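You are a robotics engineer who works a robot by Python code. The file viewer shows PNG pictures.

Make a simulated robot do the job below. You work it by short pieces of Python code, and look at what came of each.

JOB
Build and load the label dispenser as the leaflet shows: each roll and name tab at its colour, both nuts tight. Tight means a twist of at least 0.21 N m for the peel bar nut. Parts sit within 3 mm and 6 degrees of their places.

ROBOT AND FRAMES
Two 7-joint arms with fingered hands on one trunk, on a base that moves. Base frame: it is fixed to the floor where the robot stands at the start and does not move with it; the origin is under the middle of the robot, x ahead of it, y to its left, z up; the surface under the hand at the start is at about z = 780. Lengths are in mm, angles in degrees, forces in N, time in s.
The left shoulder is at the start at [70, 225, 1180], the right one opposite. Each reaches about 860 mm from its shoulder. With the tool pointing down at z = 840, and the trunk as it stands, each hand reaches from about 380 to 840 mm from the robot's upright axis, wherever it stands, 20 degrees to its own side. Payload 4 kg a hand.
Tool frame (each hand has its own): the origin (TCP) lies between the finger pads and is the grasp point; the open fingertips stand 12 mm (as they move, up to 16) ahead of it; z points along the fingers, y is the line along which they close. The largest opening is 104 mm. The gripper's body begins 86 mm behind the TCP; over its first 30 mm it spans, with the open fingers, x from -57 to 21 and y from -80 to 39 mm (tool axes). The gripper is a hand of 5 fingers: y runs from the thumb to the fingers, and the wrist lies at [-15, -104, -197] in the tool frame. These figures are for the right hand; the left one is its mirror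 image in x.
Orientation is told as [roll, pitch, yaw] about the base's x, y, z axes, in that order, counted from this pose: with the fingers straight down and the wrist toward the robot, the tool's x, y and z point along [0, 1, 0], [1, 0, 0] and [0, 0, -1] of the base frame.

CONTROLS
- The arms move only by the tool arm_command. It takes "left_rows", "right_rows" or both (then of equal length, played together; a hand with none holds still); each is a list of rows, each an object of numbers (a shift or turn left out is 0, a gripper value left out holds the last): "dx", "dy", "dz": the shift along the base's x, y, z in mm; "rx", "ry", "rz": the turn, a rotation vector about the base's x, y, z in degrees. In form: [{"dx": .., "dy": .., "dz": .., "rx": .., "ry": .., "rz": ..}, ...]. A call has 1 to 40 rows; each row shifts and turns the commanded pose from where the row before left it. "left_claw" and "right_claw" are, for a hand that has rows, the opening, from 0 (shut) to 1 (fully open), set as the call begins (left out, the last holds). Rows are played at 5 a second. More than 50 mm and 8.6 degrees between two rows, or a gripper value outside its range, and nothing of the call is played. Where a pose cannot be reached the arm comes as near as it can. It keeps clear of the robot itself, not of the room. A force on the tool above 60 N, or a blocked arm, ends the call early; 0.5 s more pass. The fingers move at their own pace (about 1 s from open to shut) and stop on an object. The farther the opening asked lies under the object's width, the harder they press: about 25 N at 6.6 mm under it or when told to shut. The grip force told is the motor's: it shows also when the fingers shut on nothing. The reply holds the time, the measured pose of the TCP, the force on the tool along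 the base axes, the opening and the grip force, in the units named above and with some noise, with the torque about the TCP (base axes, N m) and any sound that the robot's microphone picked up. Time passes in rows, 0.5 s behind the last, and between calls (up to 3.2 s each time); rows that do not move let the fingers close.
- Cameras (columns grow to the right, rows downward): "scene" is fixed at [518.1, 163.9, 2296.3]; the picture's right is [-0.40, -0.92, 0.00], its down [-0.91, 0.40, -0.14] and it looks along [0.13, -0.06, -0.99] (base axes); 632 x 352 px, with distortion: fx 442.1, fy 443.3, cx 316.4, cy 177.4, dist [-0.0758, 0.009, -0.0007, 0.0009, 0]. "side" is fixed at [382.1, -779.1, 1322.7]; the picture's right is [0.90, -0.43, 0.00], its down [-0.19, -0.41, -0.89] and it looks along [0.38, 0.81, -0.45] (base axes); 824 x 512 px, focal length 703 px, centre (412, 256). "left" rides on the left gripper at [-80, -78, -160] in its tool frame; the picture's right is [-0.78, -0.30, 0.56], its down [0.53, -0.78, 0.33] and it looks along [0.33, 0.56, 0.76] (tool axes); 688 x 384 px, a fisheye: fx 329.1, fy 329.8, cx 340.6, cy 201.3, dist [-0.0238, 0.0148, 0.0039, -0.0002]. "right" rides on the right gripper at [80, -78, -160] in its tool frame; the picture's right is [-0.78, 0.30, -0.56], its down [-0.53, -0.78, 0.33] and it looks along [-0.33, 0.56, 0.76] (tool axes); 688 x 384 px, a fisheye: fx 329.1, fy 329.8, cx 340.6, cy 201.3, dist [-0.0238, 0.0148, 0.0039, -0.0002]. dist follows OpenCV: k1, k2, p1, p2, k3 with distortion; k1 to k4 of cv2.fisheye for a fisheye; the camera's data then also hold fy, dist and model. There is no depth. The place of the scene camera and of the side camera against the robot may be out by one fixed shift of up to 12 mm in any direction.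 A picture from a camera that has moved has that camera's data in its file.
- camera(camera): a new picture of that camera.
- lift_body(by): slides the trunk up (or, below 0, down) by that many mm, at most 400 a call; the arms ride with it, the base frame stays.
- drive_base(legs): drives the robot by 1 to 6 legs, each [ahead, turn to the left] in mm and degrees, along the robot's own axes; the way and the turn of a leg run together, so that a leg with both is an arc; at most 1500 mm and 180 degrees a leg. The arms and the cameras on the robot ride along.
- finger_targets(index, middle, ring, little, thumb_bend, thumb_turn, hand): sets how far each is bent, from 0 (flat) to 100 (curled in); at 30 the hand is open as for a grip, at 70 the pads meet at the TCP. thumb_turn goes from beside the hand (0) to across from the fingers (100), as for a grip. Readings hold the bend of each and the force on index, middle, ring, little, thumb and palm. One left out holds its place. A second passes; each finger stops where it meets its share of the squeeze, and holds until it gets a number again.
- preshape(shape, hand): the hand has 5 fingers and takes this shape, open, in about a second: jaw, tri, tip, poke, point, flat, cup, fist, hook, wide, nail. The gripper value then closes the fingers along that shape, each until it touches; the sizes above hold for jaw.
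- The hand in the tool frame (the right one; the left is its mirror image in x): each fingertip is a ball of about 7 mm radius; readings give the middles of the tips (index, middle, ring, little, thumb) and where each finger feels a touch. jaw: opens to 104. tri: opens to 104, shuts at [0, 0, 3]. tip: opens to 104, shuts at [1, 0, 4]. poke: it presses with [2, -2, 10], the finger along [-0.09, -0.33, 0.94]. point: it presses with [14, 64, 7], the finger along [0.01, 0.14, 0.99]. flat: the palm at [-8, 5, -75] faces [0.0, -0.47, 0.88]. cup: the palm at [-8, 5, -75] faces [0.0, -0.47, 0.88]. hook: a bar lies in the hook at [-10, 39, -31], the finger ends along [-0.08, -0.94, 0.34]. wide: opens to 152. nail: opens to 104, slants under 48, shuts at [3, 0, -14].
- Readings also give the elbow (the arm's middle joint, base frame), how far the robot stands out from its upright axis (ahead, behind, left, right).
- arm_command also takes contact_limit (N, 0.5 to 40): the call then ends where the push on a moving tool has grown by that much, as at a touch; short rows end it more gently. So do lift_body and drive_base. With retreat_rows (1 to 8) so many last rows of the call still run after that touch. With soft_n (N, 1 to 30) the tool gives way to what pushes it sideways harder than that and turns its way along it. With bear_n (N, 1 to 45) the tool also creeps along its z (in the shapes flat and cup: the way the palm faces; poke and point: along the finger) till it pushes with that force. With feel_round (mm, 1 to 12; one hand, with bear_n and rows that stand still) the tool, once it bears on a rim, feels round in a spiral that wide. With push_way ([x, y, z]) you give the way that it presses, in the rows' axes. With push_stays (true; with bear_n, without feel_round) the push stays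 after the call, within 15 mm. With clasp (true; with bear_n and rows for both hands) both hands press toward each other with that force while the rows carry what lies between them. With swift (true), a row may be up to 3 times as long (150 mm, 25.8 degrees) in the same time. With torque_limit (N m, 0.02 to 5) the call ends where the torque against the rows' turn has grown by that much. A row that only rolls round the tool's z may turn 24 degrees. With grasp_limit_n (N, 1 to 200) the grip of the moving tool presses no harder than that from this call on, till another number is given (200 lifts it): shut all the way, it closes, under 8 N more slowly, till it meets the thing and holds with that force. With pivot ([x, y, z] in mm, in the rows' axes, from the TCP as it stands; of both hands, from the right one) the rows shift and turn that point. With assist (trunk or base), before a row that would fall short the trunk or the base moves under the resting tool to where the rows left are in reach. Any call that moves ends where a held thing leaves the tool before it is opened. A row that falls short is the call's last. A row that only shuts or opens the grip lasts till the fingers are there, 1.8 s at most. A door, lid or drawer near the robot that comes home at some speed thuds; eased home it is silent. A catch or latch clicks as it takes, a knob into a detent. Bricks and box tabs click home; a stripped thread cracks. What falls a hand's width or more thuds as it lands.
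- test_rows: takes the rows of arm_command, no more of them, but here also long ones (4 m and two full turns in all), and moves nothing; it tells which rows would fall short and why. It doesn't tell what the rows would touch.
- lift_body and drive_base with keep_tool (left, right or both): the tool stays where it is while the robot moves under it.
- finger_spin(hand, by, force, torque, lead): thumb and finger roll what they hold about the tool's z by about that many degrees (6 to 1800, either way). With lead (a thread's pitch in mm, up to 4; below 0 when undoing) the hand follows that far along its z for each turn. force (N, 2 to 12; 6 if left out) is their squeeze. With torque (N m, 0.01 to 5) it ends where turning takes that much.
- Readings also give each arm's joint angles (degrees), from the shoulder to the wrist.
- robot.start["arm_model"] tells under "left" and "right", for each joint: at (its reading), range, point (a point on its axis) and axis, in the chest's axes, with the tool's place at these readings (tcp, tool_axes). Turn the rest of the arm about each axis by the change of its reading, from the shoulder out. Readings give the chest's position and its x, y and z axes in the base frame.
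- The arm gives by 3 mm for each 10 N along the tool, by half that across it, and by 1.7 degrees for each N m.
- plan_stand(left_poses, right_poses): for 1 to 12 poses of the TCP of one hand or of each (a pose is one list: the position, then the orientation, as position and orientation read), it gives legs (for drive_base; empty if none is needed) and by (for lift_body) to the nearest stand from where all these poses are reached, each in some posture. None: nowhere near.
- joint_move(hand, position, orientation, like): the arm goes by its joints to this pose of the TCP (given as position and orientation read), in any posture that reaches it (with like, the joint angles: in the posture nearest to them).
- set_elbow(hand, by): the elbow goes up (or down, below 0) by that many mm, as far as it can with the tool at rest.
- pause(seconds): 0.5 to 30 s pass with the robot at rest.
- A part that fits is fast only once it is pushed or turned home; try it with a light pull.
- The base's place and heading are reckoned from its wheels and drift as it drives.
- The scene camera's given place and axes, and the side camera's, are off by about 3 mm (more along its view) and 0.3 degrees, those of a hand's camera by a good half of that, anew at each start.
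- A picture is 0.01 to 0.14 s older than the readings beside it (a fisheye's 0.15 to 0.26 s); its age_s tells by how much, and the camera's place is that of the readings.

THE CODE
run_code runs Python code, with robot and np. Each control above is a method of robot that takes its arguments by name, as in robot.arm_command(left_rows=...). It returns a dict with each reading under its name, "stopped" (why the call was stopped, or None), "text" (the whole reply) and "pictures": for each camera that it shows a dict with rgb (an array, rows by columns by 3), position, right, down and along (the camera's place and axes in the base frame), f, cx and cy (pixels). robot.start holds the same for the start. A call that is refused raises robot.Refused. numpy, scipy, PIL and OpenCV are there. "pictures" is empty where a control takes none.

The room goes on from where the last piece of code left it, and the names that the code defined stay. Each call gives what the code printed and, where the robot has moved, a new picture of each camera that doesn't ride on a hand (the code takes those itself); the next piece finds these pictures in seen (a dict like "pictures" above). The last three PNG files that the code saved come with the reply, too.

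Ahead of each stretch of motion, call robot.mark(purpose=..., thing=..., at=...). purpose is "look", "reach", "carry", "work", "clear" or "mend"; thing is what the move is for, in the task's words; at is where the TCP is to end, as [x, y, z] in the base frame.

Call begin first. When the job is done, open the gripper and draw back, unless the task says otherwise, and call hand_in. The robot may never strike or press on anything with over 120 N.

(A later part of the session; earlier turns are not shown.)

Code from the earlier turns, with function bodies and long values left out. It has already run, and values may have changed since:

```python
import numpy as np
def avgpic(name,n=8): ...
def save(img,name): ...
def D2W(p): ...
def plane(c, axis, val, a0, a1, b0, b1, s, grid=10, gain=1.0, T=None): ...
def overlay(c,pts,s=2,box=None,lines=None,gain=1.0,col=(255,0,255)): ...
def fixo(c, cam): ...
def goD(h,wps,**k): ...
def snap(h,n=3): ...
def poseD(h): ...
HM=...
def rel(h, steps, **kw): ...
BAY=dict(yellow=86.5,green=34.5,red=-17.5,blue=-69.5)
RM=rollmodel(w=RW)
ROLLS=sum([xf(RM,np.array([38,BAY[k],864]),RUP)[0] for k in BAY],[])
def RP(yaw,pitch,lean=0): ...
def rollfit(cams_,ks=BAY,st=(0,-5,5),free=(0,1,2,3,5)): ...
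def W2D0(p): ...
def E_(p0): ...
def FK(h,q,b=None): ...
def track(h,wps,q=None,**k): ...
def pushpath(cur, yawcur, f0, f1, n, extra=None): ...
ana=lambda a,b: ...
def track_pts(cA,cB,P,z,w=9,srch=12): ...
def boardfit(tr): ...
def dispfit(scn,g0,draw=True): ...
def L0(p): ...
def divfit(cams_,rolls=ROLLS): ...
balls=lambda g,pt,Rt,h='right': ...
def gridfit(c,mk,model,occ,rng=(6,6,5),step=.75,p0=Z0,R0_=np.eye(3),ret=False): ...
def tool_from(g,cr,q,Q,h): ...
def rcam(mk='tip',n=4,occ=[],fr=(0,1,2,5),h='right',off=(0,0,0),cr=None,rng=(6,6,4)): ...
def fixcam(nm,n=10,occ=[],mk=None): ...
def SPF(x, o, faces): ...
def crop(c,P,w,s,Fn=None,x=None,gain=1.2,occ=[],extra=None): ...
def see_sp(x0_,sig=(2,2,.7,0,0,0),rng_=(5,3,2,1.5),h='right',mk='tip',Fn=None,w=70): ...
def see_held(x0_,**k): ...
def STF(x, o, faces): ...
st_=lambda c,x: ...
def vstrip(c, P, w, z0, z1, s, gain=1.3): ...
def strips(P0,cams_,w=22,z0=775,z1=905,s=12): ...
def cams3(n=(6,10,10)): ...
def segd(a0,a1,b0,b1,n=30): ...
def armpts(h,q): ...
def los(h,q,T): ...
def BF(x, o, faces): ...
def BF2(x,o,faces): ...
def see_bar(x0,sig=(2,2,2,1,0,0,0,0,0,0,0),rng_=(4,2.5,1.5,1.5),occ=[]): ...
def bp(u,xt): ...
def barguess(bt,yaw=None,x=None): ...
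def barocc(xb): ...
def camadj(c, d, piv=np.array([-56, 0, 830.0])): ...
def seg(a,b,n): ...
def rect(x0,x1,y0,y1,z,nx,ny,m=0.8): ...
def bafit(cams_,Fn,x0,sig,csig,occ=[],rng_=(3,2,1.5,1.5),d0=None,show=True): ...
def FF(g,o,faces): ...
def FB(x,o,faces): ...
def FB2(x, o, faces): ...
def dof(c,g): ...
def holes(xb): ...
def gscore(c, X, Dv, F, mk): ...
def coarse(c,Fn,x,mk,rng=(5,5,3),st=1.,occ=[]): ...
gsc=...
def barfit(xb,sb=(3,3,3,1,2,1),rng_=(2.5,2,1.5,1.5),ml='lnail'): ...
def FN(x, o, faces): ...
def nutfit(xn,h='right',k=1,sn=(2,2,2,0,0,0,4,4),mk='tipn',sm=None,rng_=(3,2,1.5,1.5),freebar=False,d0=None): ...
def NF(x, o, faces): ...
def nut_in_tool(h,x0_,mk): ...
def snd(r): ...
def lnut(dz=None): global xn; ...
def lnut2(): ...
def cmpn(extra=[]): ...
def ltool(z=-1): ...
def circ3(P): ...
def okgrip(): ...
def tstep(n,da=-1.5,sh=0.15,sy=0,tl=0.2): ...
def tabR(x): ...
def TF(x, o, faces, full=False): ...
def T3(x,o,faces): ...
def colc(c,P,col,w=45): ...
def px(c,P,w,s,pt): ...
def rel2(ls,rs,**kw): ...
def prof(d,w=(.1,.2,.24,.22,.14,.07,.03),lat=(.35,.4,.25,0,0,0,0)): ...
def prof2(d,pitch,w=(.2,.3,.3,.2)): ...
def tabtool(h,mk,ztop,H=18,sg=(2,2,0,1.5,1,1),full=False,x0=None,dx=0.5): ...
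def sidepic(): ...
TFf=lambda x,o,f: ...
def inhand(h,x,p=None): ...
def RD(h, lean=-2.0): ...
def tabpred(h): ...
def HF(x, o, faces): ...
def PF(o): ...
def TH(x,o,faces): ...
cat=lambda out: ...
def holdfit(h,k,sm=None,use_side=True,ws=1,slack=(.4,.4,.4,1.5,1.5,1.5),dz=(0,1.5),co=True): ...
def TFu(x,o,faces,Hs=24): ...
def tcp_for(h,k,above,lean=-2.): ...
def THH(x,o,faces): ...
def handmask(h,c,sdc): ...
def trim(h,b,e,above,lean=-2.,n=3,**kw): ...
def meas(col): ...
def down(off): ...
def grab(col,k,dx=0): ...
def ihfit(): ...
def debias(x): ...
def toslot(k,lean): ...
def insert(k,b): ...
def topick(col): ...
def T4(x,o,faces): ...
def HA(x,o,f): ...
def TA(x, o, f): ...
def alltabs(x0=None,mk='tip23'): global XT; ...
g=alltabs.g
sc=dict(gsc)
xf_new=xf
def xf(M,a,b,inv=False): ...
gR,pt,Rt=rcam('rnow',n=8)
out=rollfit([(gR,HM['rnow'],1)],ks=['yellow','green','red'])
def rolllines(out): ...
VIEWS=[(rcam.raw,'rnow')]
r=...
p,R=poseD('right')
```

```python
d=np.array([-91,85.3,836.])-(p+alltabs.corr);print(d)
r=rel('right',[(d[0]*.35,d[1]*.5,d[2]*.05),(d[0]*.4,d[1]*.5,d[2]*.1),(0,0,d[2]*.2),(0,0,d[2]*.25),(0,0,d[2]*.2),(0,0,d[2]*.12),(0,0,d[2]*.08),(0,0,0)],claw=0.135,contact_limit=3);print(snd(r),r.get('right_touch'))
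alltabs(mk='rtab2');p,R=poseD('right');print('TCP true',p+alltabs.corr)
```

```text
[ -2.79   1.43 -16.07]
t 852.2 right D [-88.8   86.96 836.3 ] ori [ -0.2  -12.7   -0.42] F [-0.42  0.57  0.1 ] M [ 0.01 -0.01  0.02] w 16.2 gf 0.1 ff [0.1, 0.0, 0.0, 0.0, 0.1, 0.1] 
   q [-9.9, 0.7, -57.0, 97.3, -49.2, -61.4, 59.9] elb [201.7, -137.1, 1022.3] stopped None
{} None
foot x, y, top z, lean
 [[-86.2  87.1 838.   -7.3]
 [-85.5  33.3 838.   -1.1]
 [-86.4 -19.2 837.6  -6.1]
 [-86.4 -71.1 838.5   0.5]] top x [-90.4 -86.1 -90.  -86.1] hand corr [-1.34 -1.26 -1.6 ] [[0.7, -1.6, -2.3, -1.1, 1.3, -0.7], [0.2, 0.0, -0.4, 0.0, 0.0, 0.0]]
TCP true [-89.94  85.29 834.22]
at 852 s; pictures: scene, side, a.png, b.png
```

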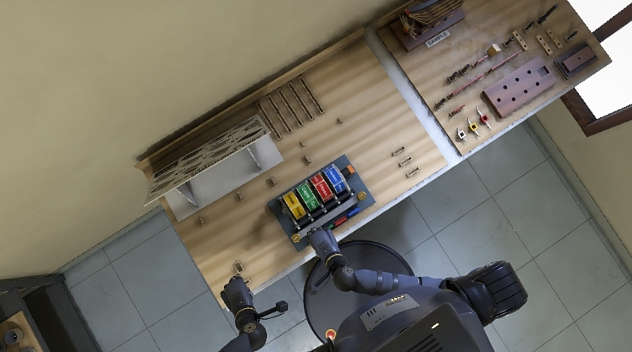

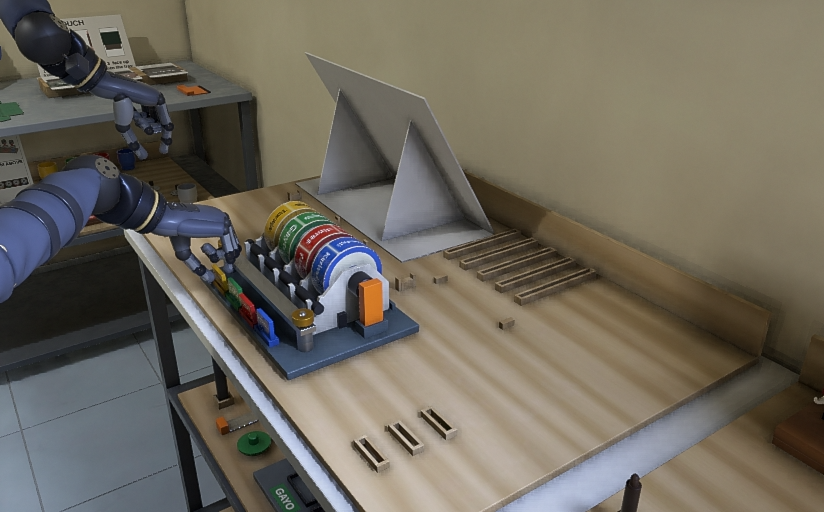

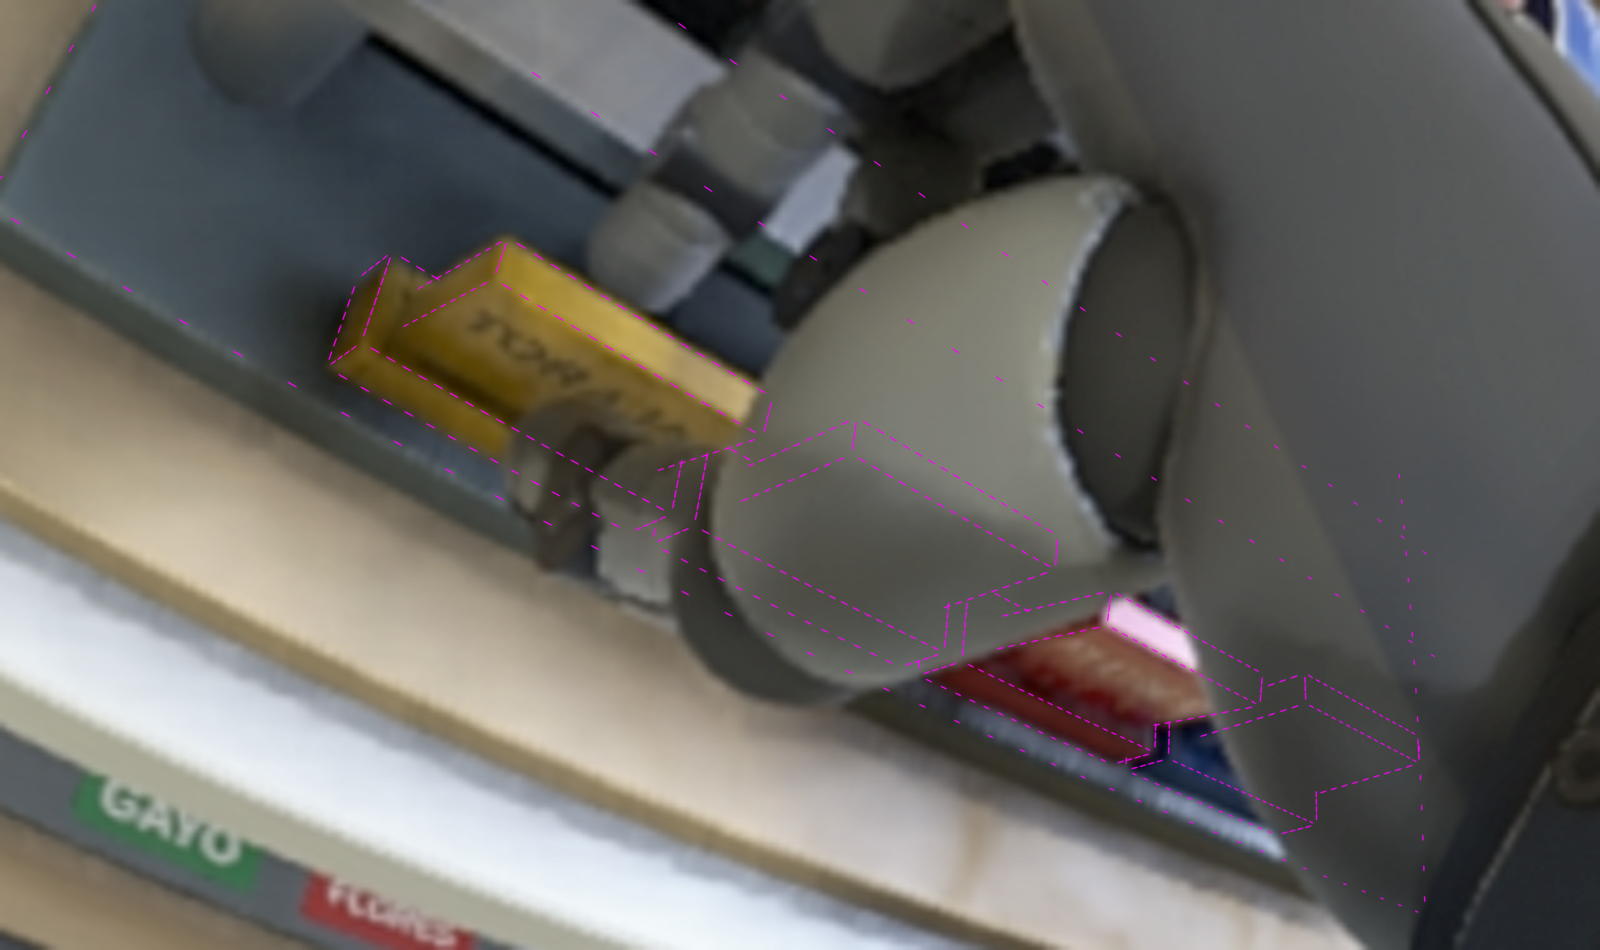

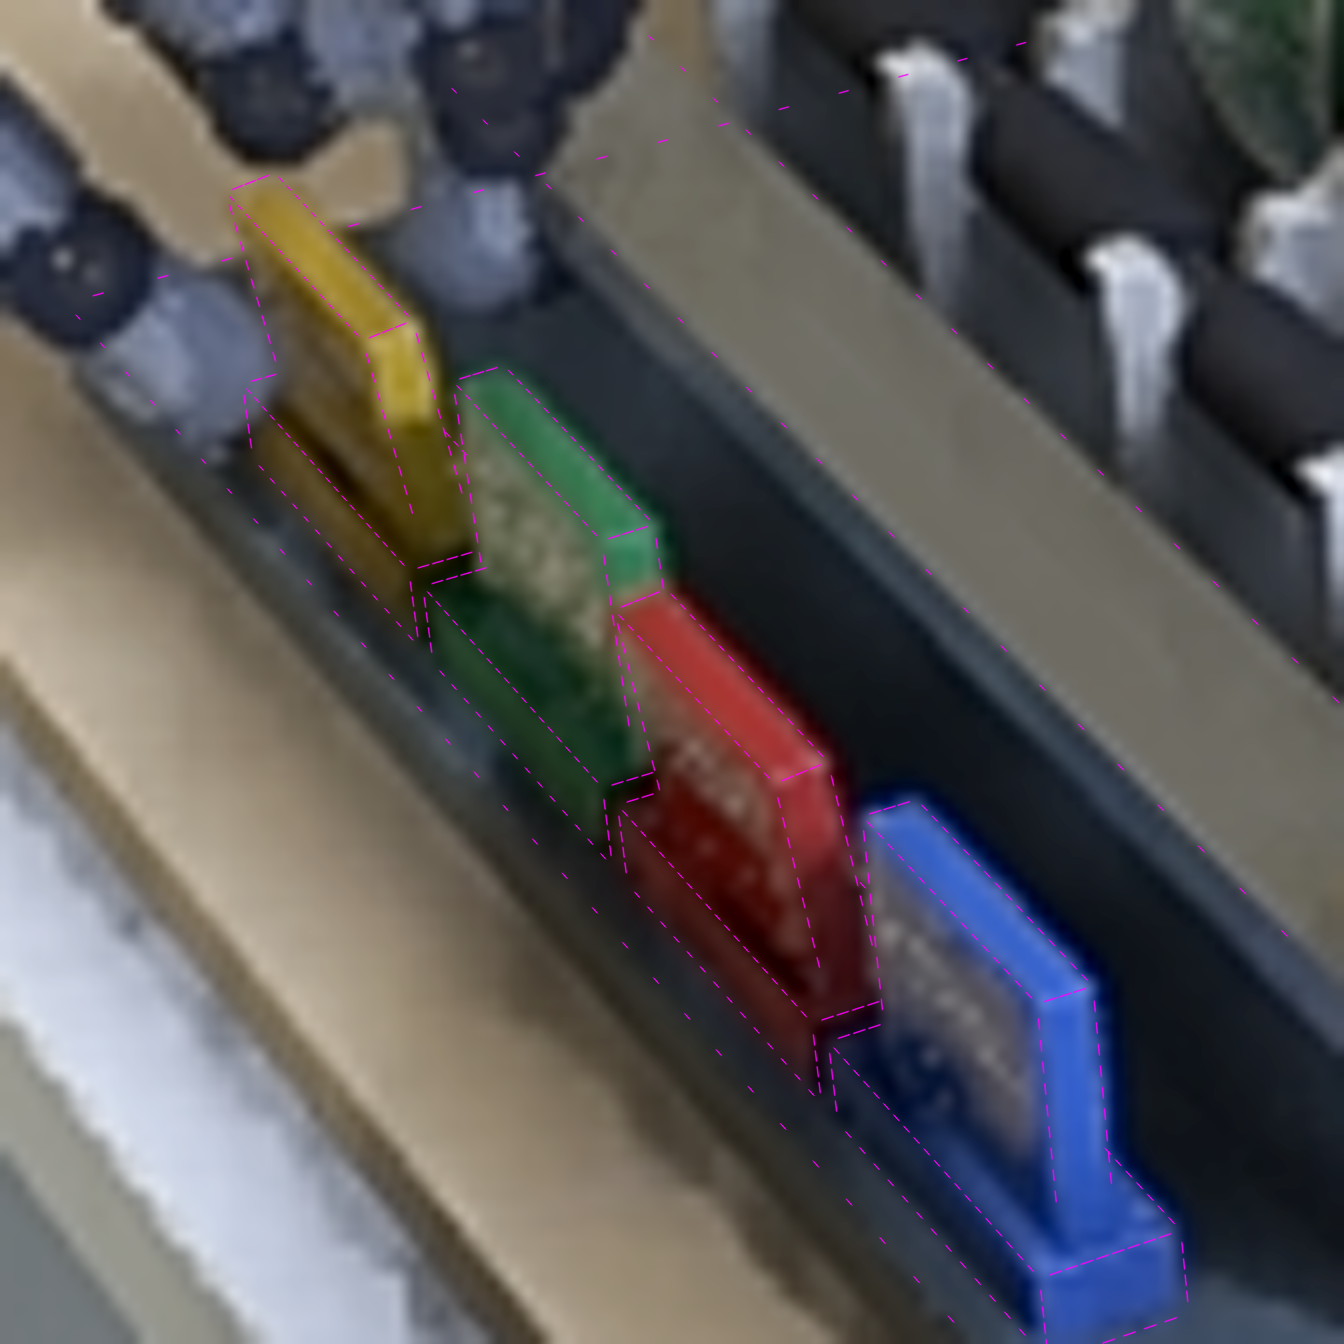

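```python
import inspect
alltabs(mk='rtab2')
print(poseD('right'), alltabs.corr)
```

```text
foot x, y, top z, lean
 [[-86.2  87.2 838.   -7.3]
 [-85.4  33.3 838.1  -1.3]
 [-86.3 -19.1 837.6  -6.2]
 [-86.3 -71.  838.5   0.3]] top x [-90.4 -86.2 -90.  -86.1] hand corr [-1.29 -1.26 -1.67] [[0.7, -1.6, -2.4, -1.1, 1.3, -0.7], [0.2, 0.0, -0.4, 0.0, 0.0, 0.0]]
(array([-88.6 ,  86.54, 835.82]), array([[ 0.01,  0.98,  0.22],
       [ 1.  , -0.01, -0.  ],
       [-0.  ,  0.22, -0.98]])) [-1.29 -1.26 -1.67]
at 852 s; pictures: a.png, b.png
```

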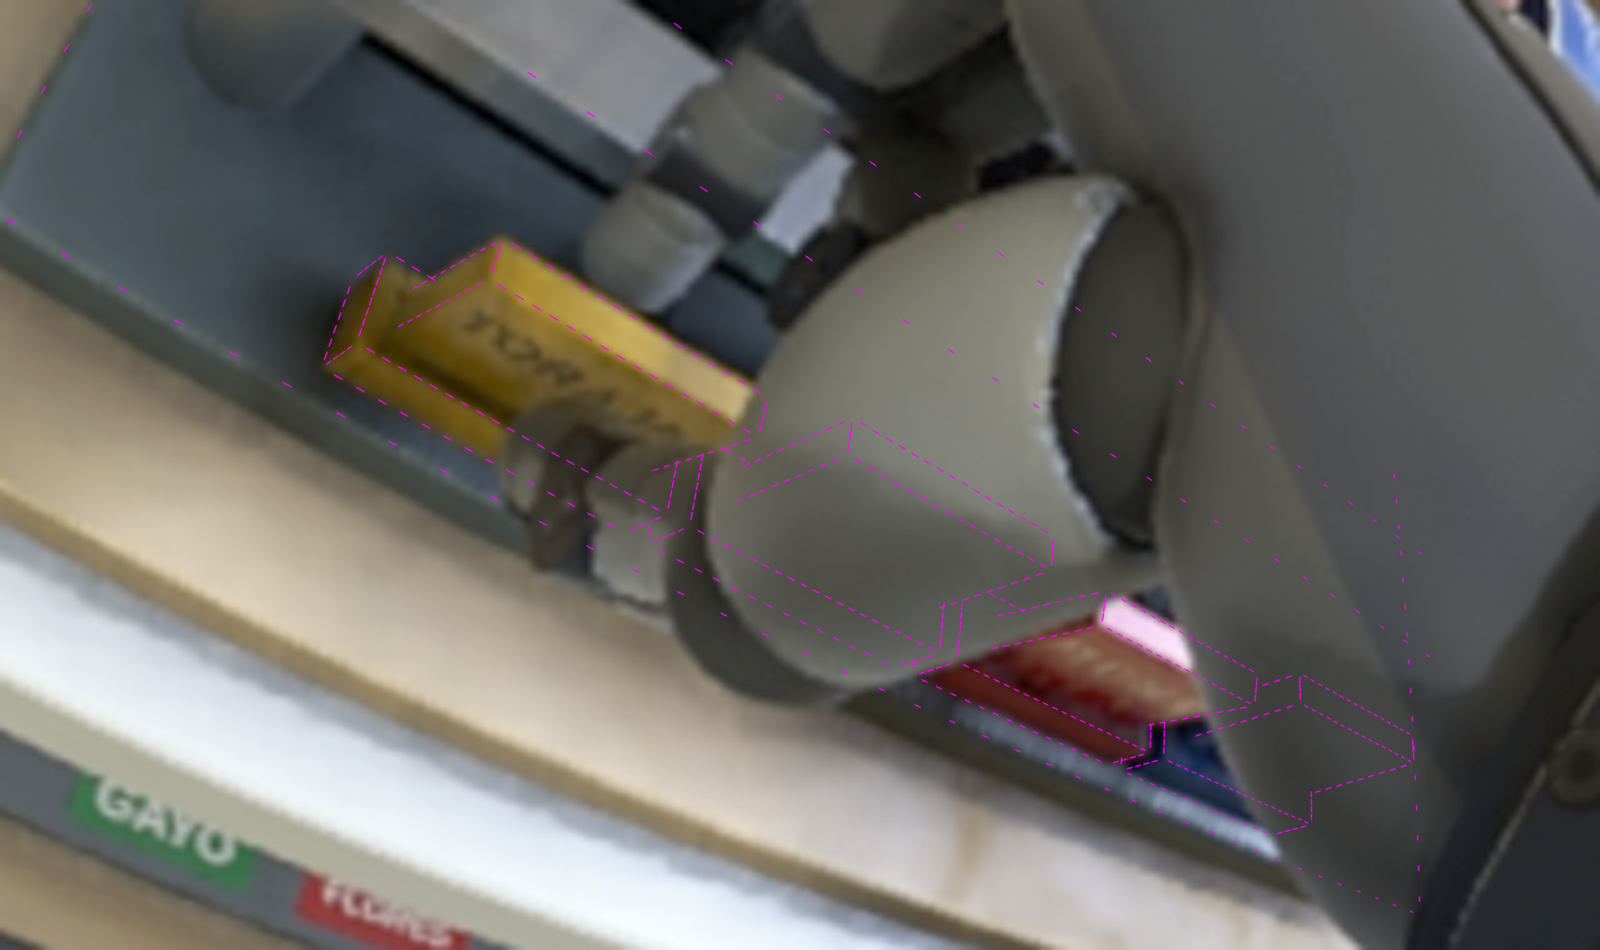

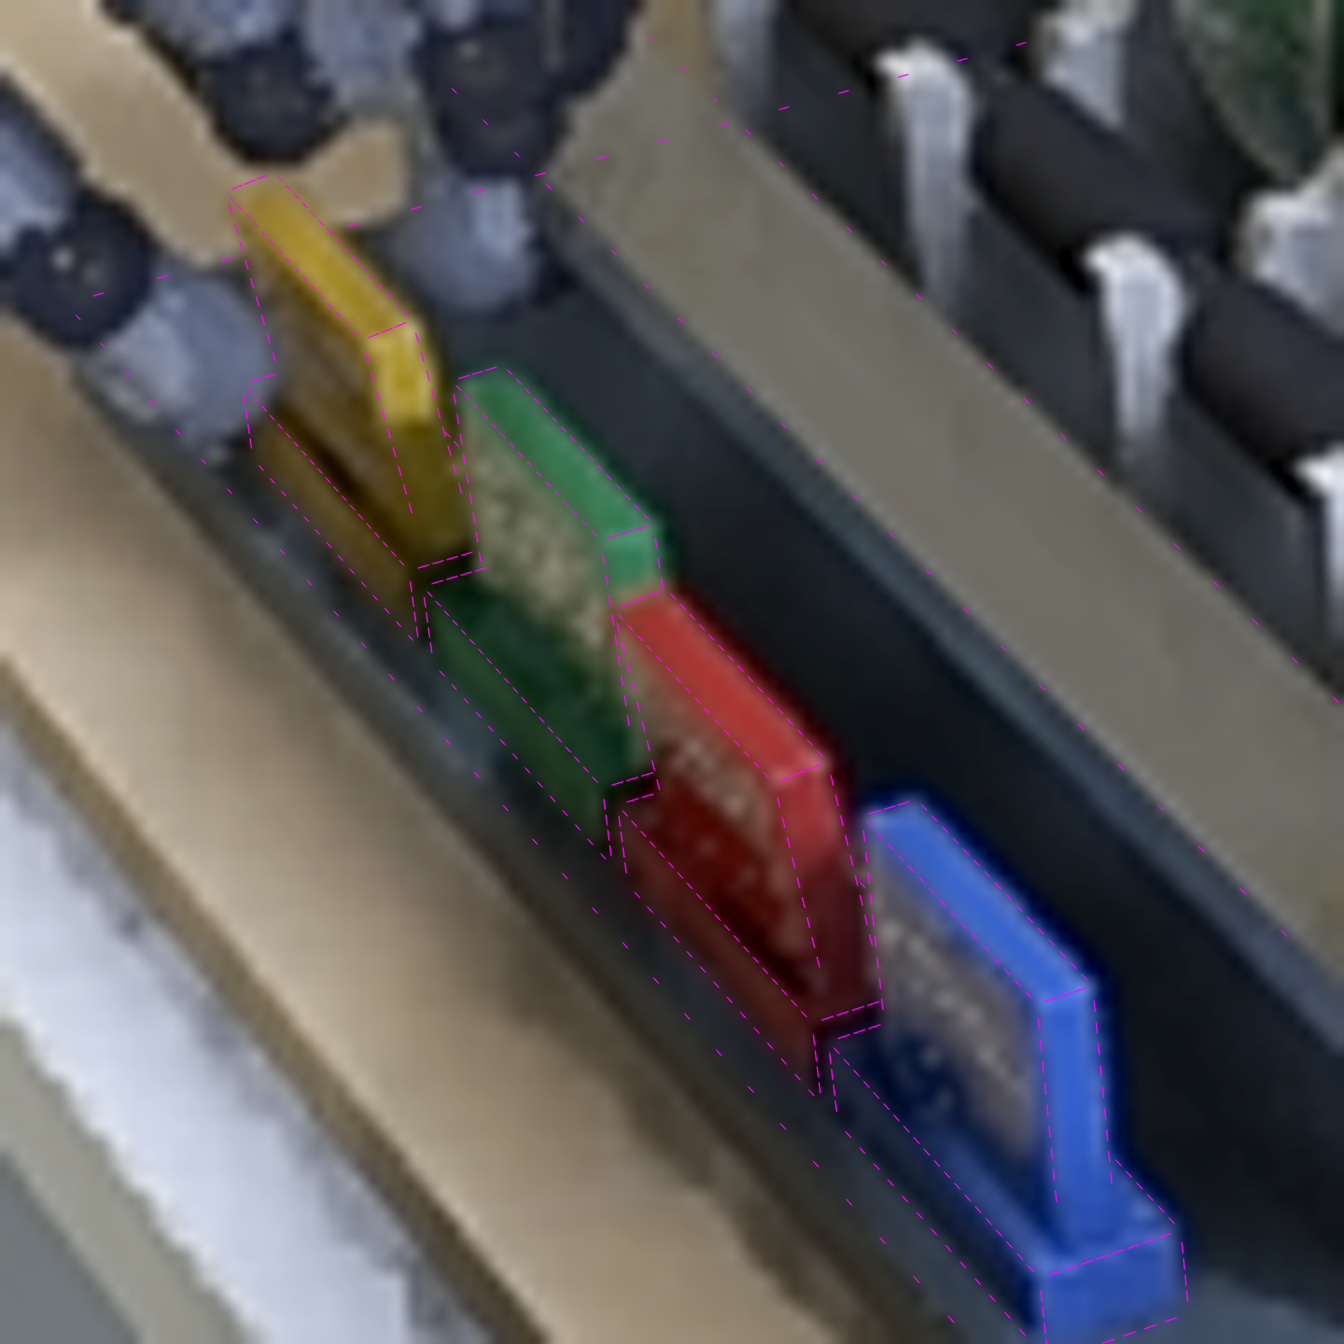

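```python
robot.mark(purpose='mend',thing='yellow name tab',at=[float(v) for v in D2W([-87,85.5,834.5])])
r=rel('right',[(0,0,0),(0,0,0),(0.3,0,0),(0.6,0,0),(0.7,0,0),(0.6,0,0),(0,0,0),(0,0,0)],claw=0.0,grasp_limit_n=4);print(snd(r))
alltabs(mk='rtab2');print(poseD('right')[0]+alltabs.corr)
```

```text
t 854.4 right D [-86.8   85.45 837.2 ] ori [ -0.2  -12.8   -0.42] F [-0.25  1.05  1.5 ] M [ 0.04  0.04 -0.01] w 0.5 gf 4.1 ff [4.4, 0.0, 0.1, 0.0, 4.5, 0.0] 
   q [-9.7, 0.9, -56.8, 97.4, -48.9, -61.3, 59.7] elb [202.4, -135.8, 1021.4] stopped None
{}
foot x, y, top z, lean
 [[-85.7  85.5 837.9  -7.2]
 [-85.4  33.3 838.2  -1.5]
 [-86.9 -19.2 837.6  -5.2]
 [-84.8 -67.2 836.1   0.2]] top x [-89.9 -86.3 -89.9 -84.7] hand corr [-0.33 -0.25 -0.77] [[1.7, -1.6, -3.0, -0.8, 1.3, -0.5], [0.2, 0.0, -0.4, 0.0, 0.0, 0.0]]
[-89.26  83.9  835.08]
at 854 s; pictures: scene, side, a.png, b.png
```

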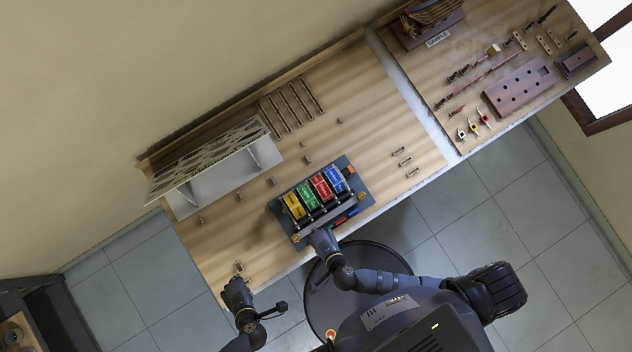

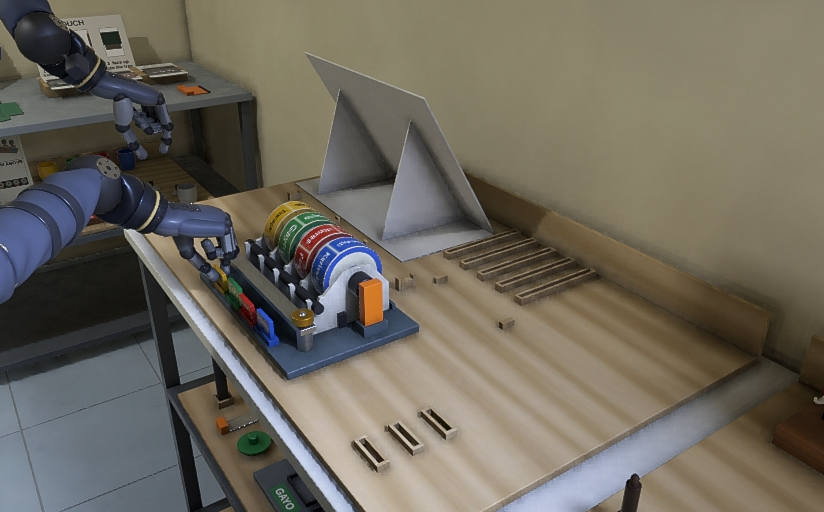

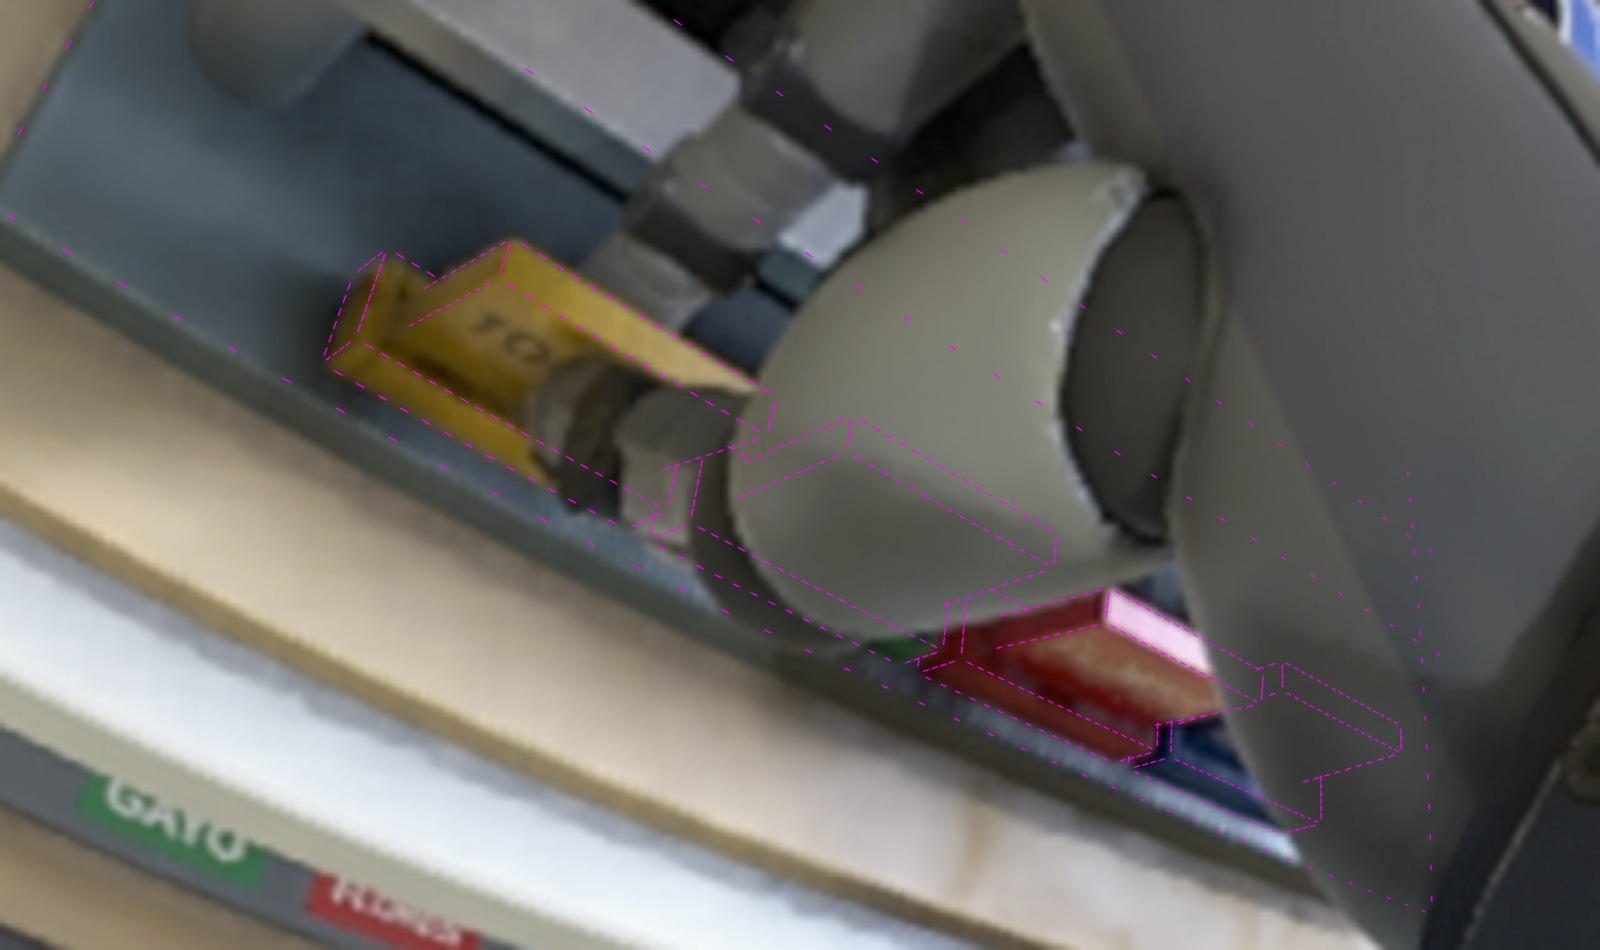

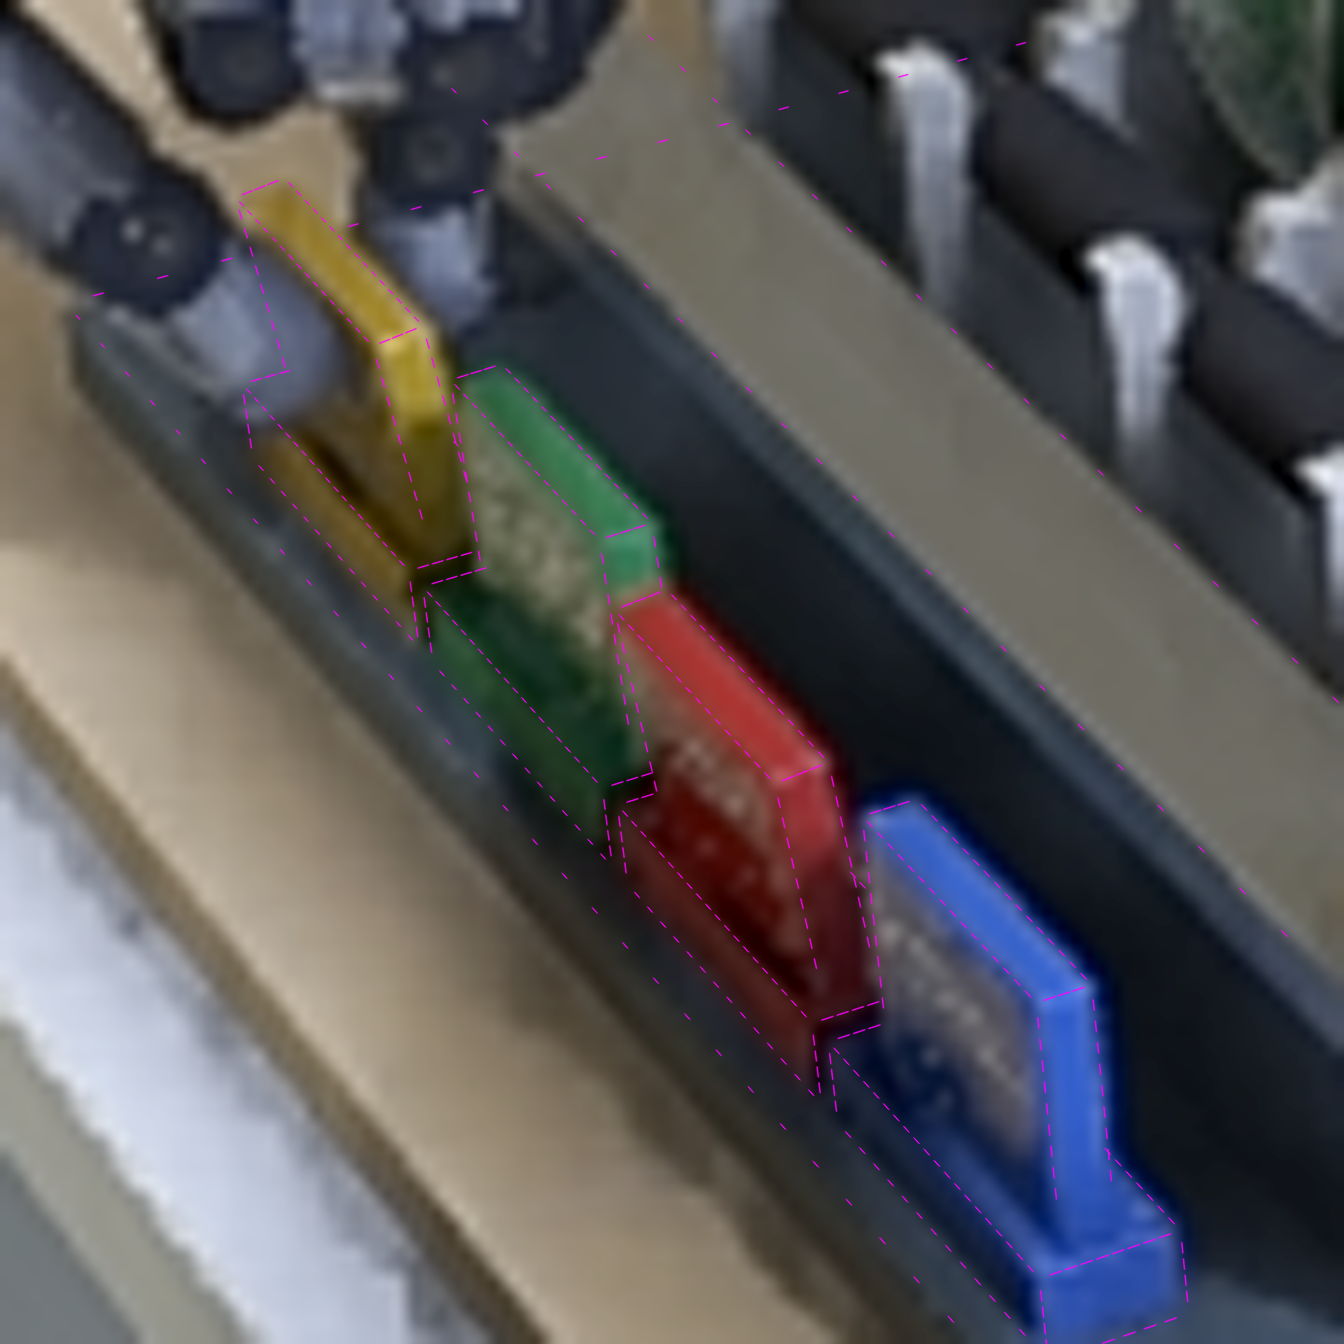

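```python
r=rel('right',[(0.7,0,0),(0.7,0,0),(0.6,0,0),(0.6,0,0),(0,0,0),(0,0,0)]);print(snd(r))
alltabs(mk='rtab2');print(poseD('right')[0]+alltabs.corr)
```

```text
t 855.7 right D [-84.68  84.74 838.7 ] ori [ -0.2  -12.7   -0.42] F [-2.15  0.52  0.9 ] M [0.01 0.04 0.  ] w 0.5 gf 3.4 ff [4.1, 0.0, 0.0, 0.0, 5.0, 0.1] 
   q [-9.4, 0.7, -56.6, 97.3, -48.5, -61.3, 59.4] elb [209.4, -134.6, 1019.3] stopped None
{}
foot x, y, top z, lean
 [[-85.8  85.3 831.1  -0.5]
 [-85.8  32.3 838.8  -1.4]
 [-86.7 -19.2 837.7  -5.7]
 [-84.8 -67.1 836.1   0. ]] top x [-86.2 -86.6 -90.  -84.8] hand corr [-1.29 -1.03 -1.53] [[-0.3, 0.7, -0.7, -0.6, 0.8, -0.4], [0.1, 0.0, -0.3, 0.0, 0.0, 0.0]]
[-85.95  83.84 835.64]
at 856 s; pictures: scene, side, a.png, b.png
```

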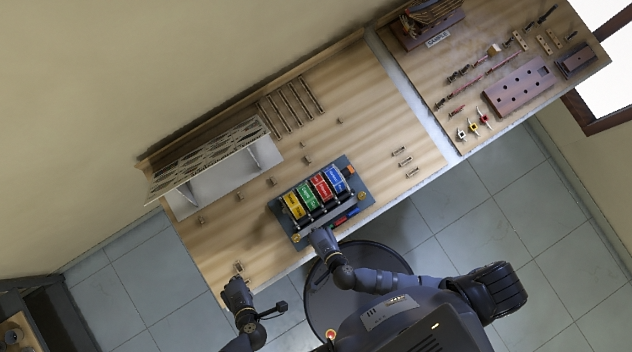

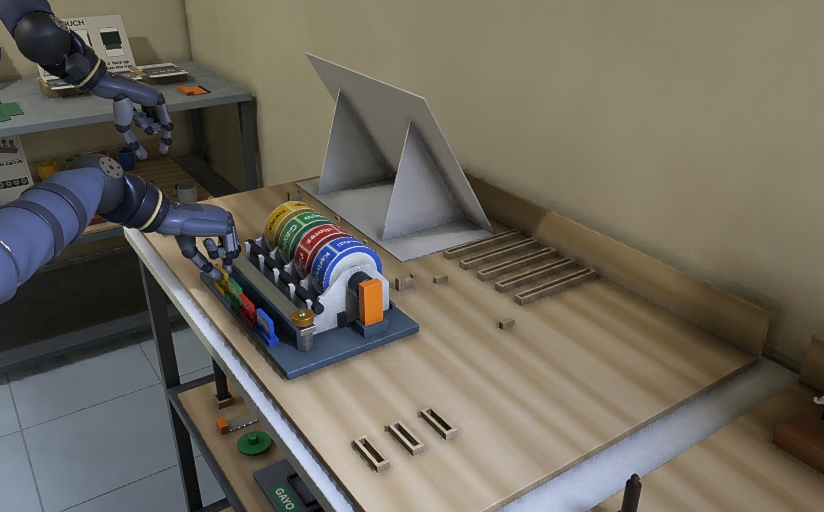

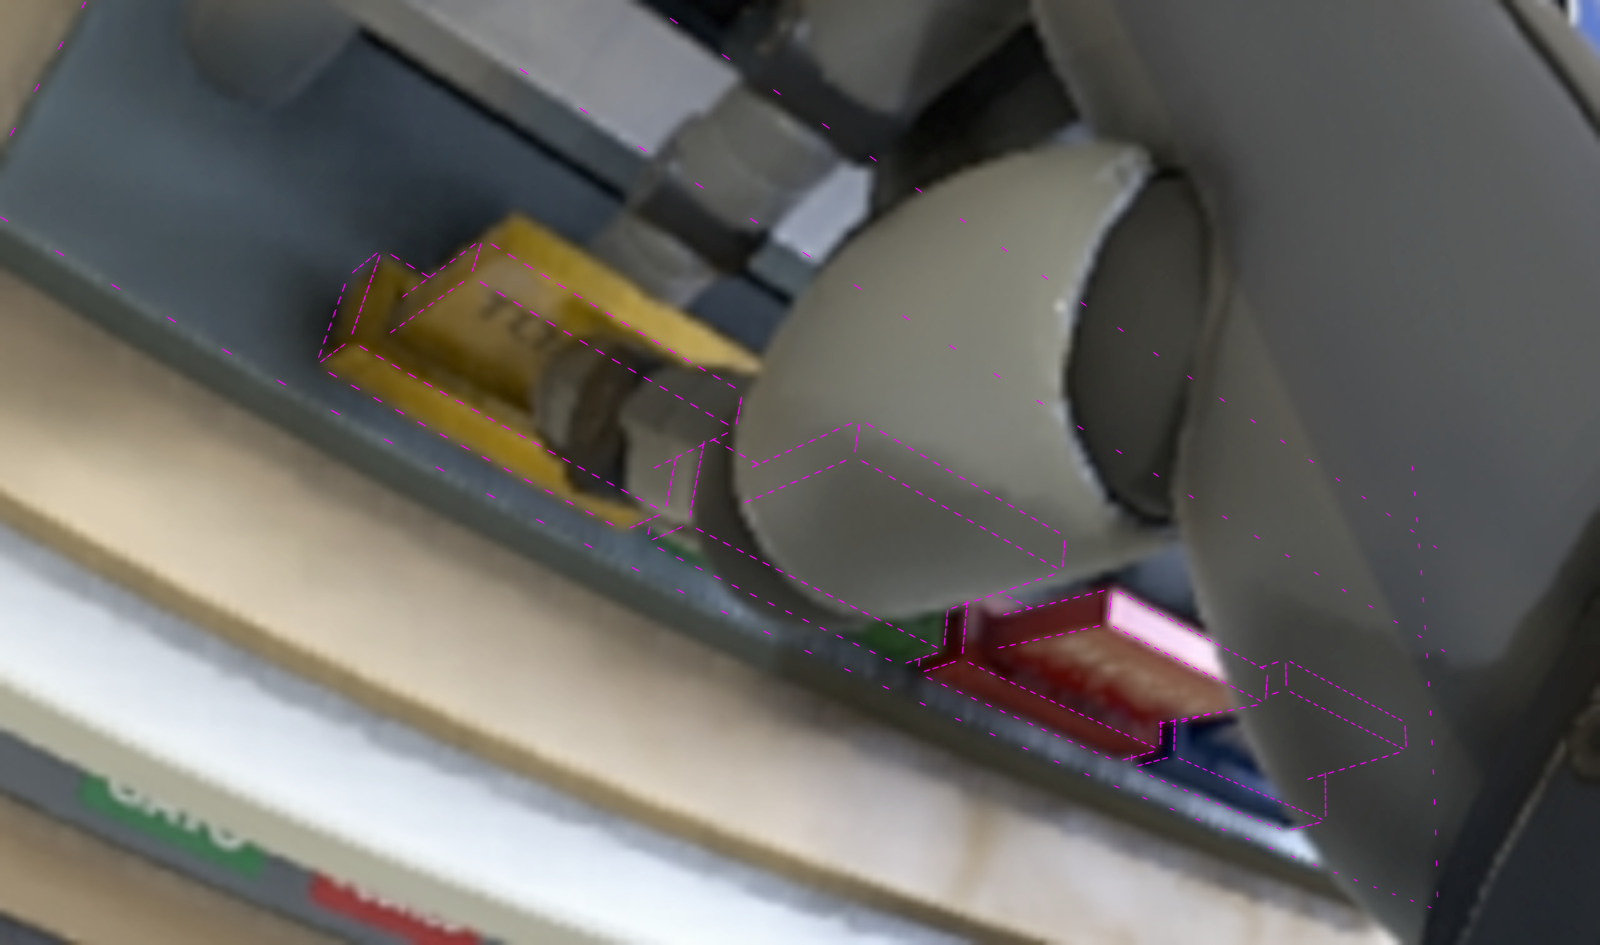

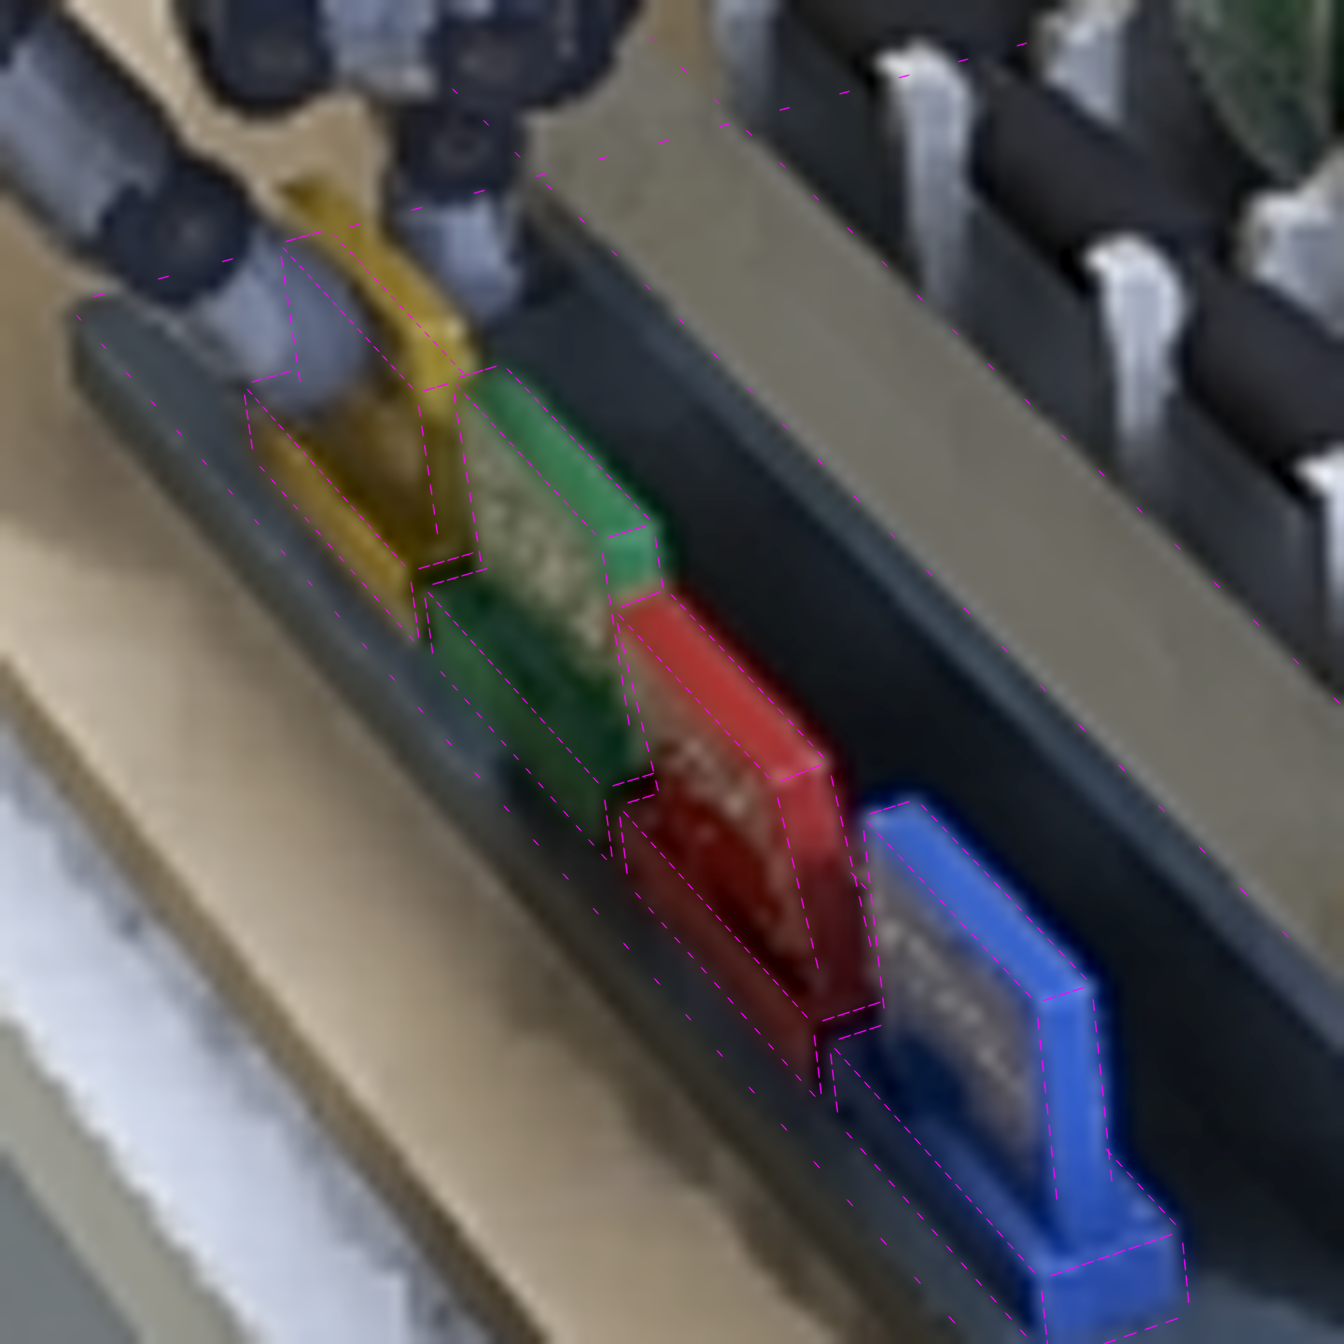

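```python
x0=np.array([-86,85.5,838,-1, -85.6,33.3,838.1,-1.3, -86.4,-19.2,837.6,-6, -86.3,-71.2,838.4,0.3])
alltabs(x0=x0.copy(),mk='rtab2');print(poseD('right')[0]+alltabs.corr)
```

```text
foot x, y, top z, lean
 [[-85.9  85.3 838.1  -0.1]
 [-85.8  32.4 838.6  -1.1]
 [-86.6 -19.2 837.7  -5.8]
 [-86.4 -71.1 838.6   0.3]] top x [-86.  -86.5 -90.  -86.2] hand corr [-1.3  -0.99 -1.52] [[-0.3, -0.3, -0.7, -0.6, 0.8, -0.4], [0.1, 0.0, -0.4, 0.0, 0.0, 0.0]]
[-85.96  83.88 835.65]
at 856 s; pictures: a.png, b.png
```

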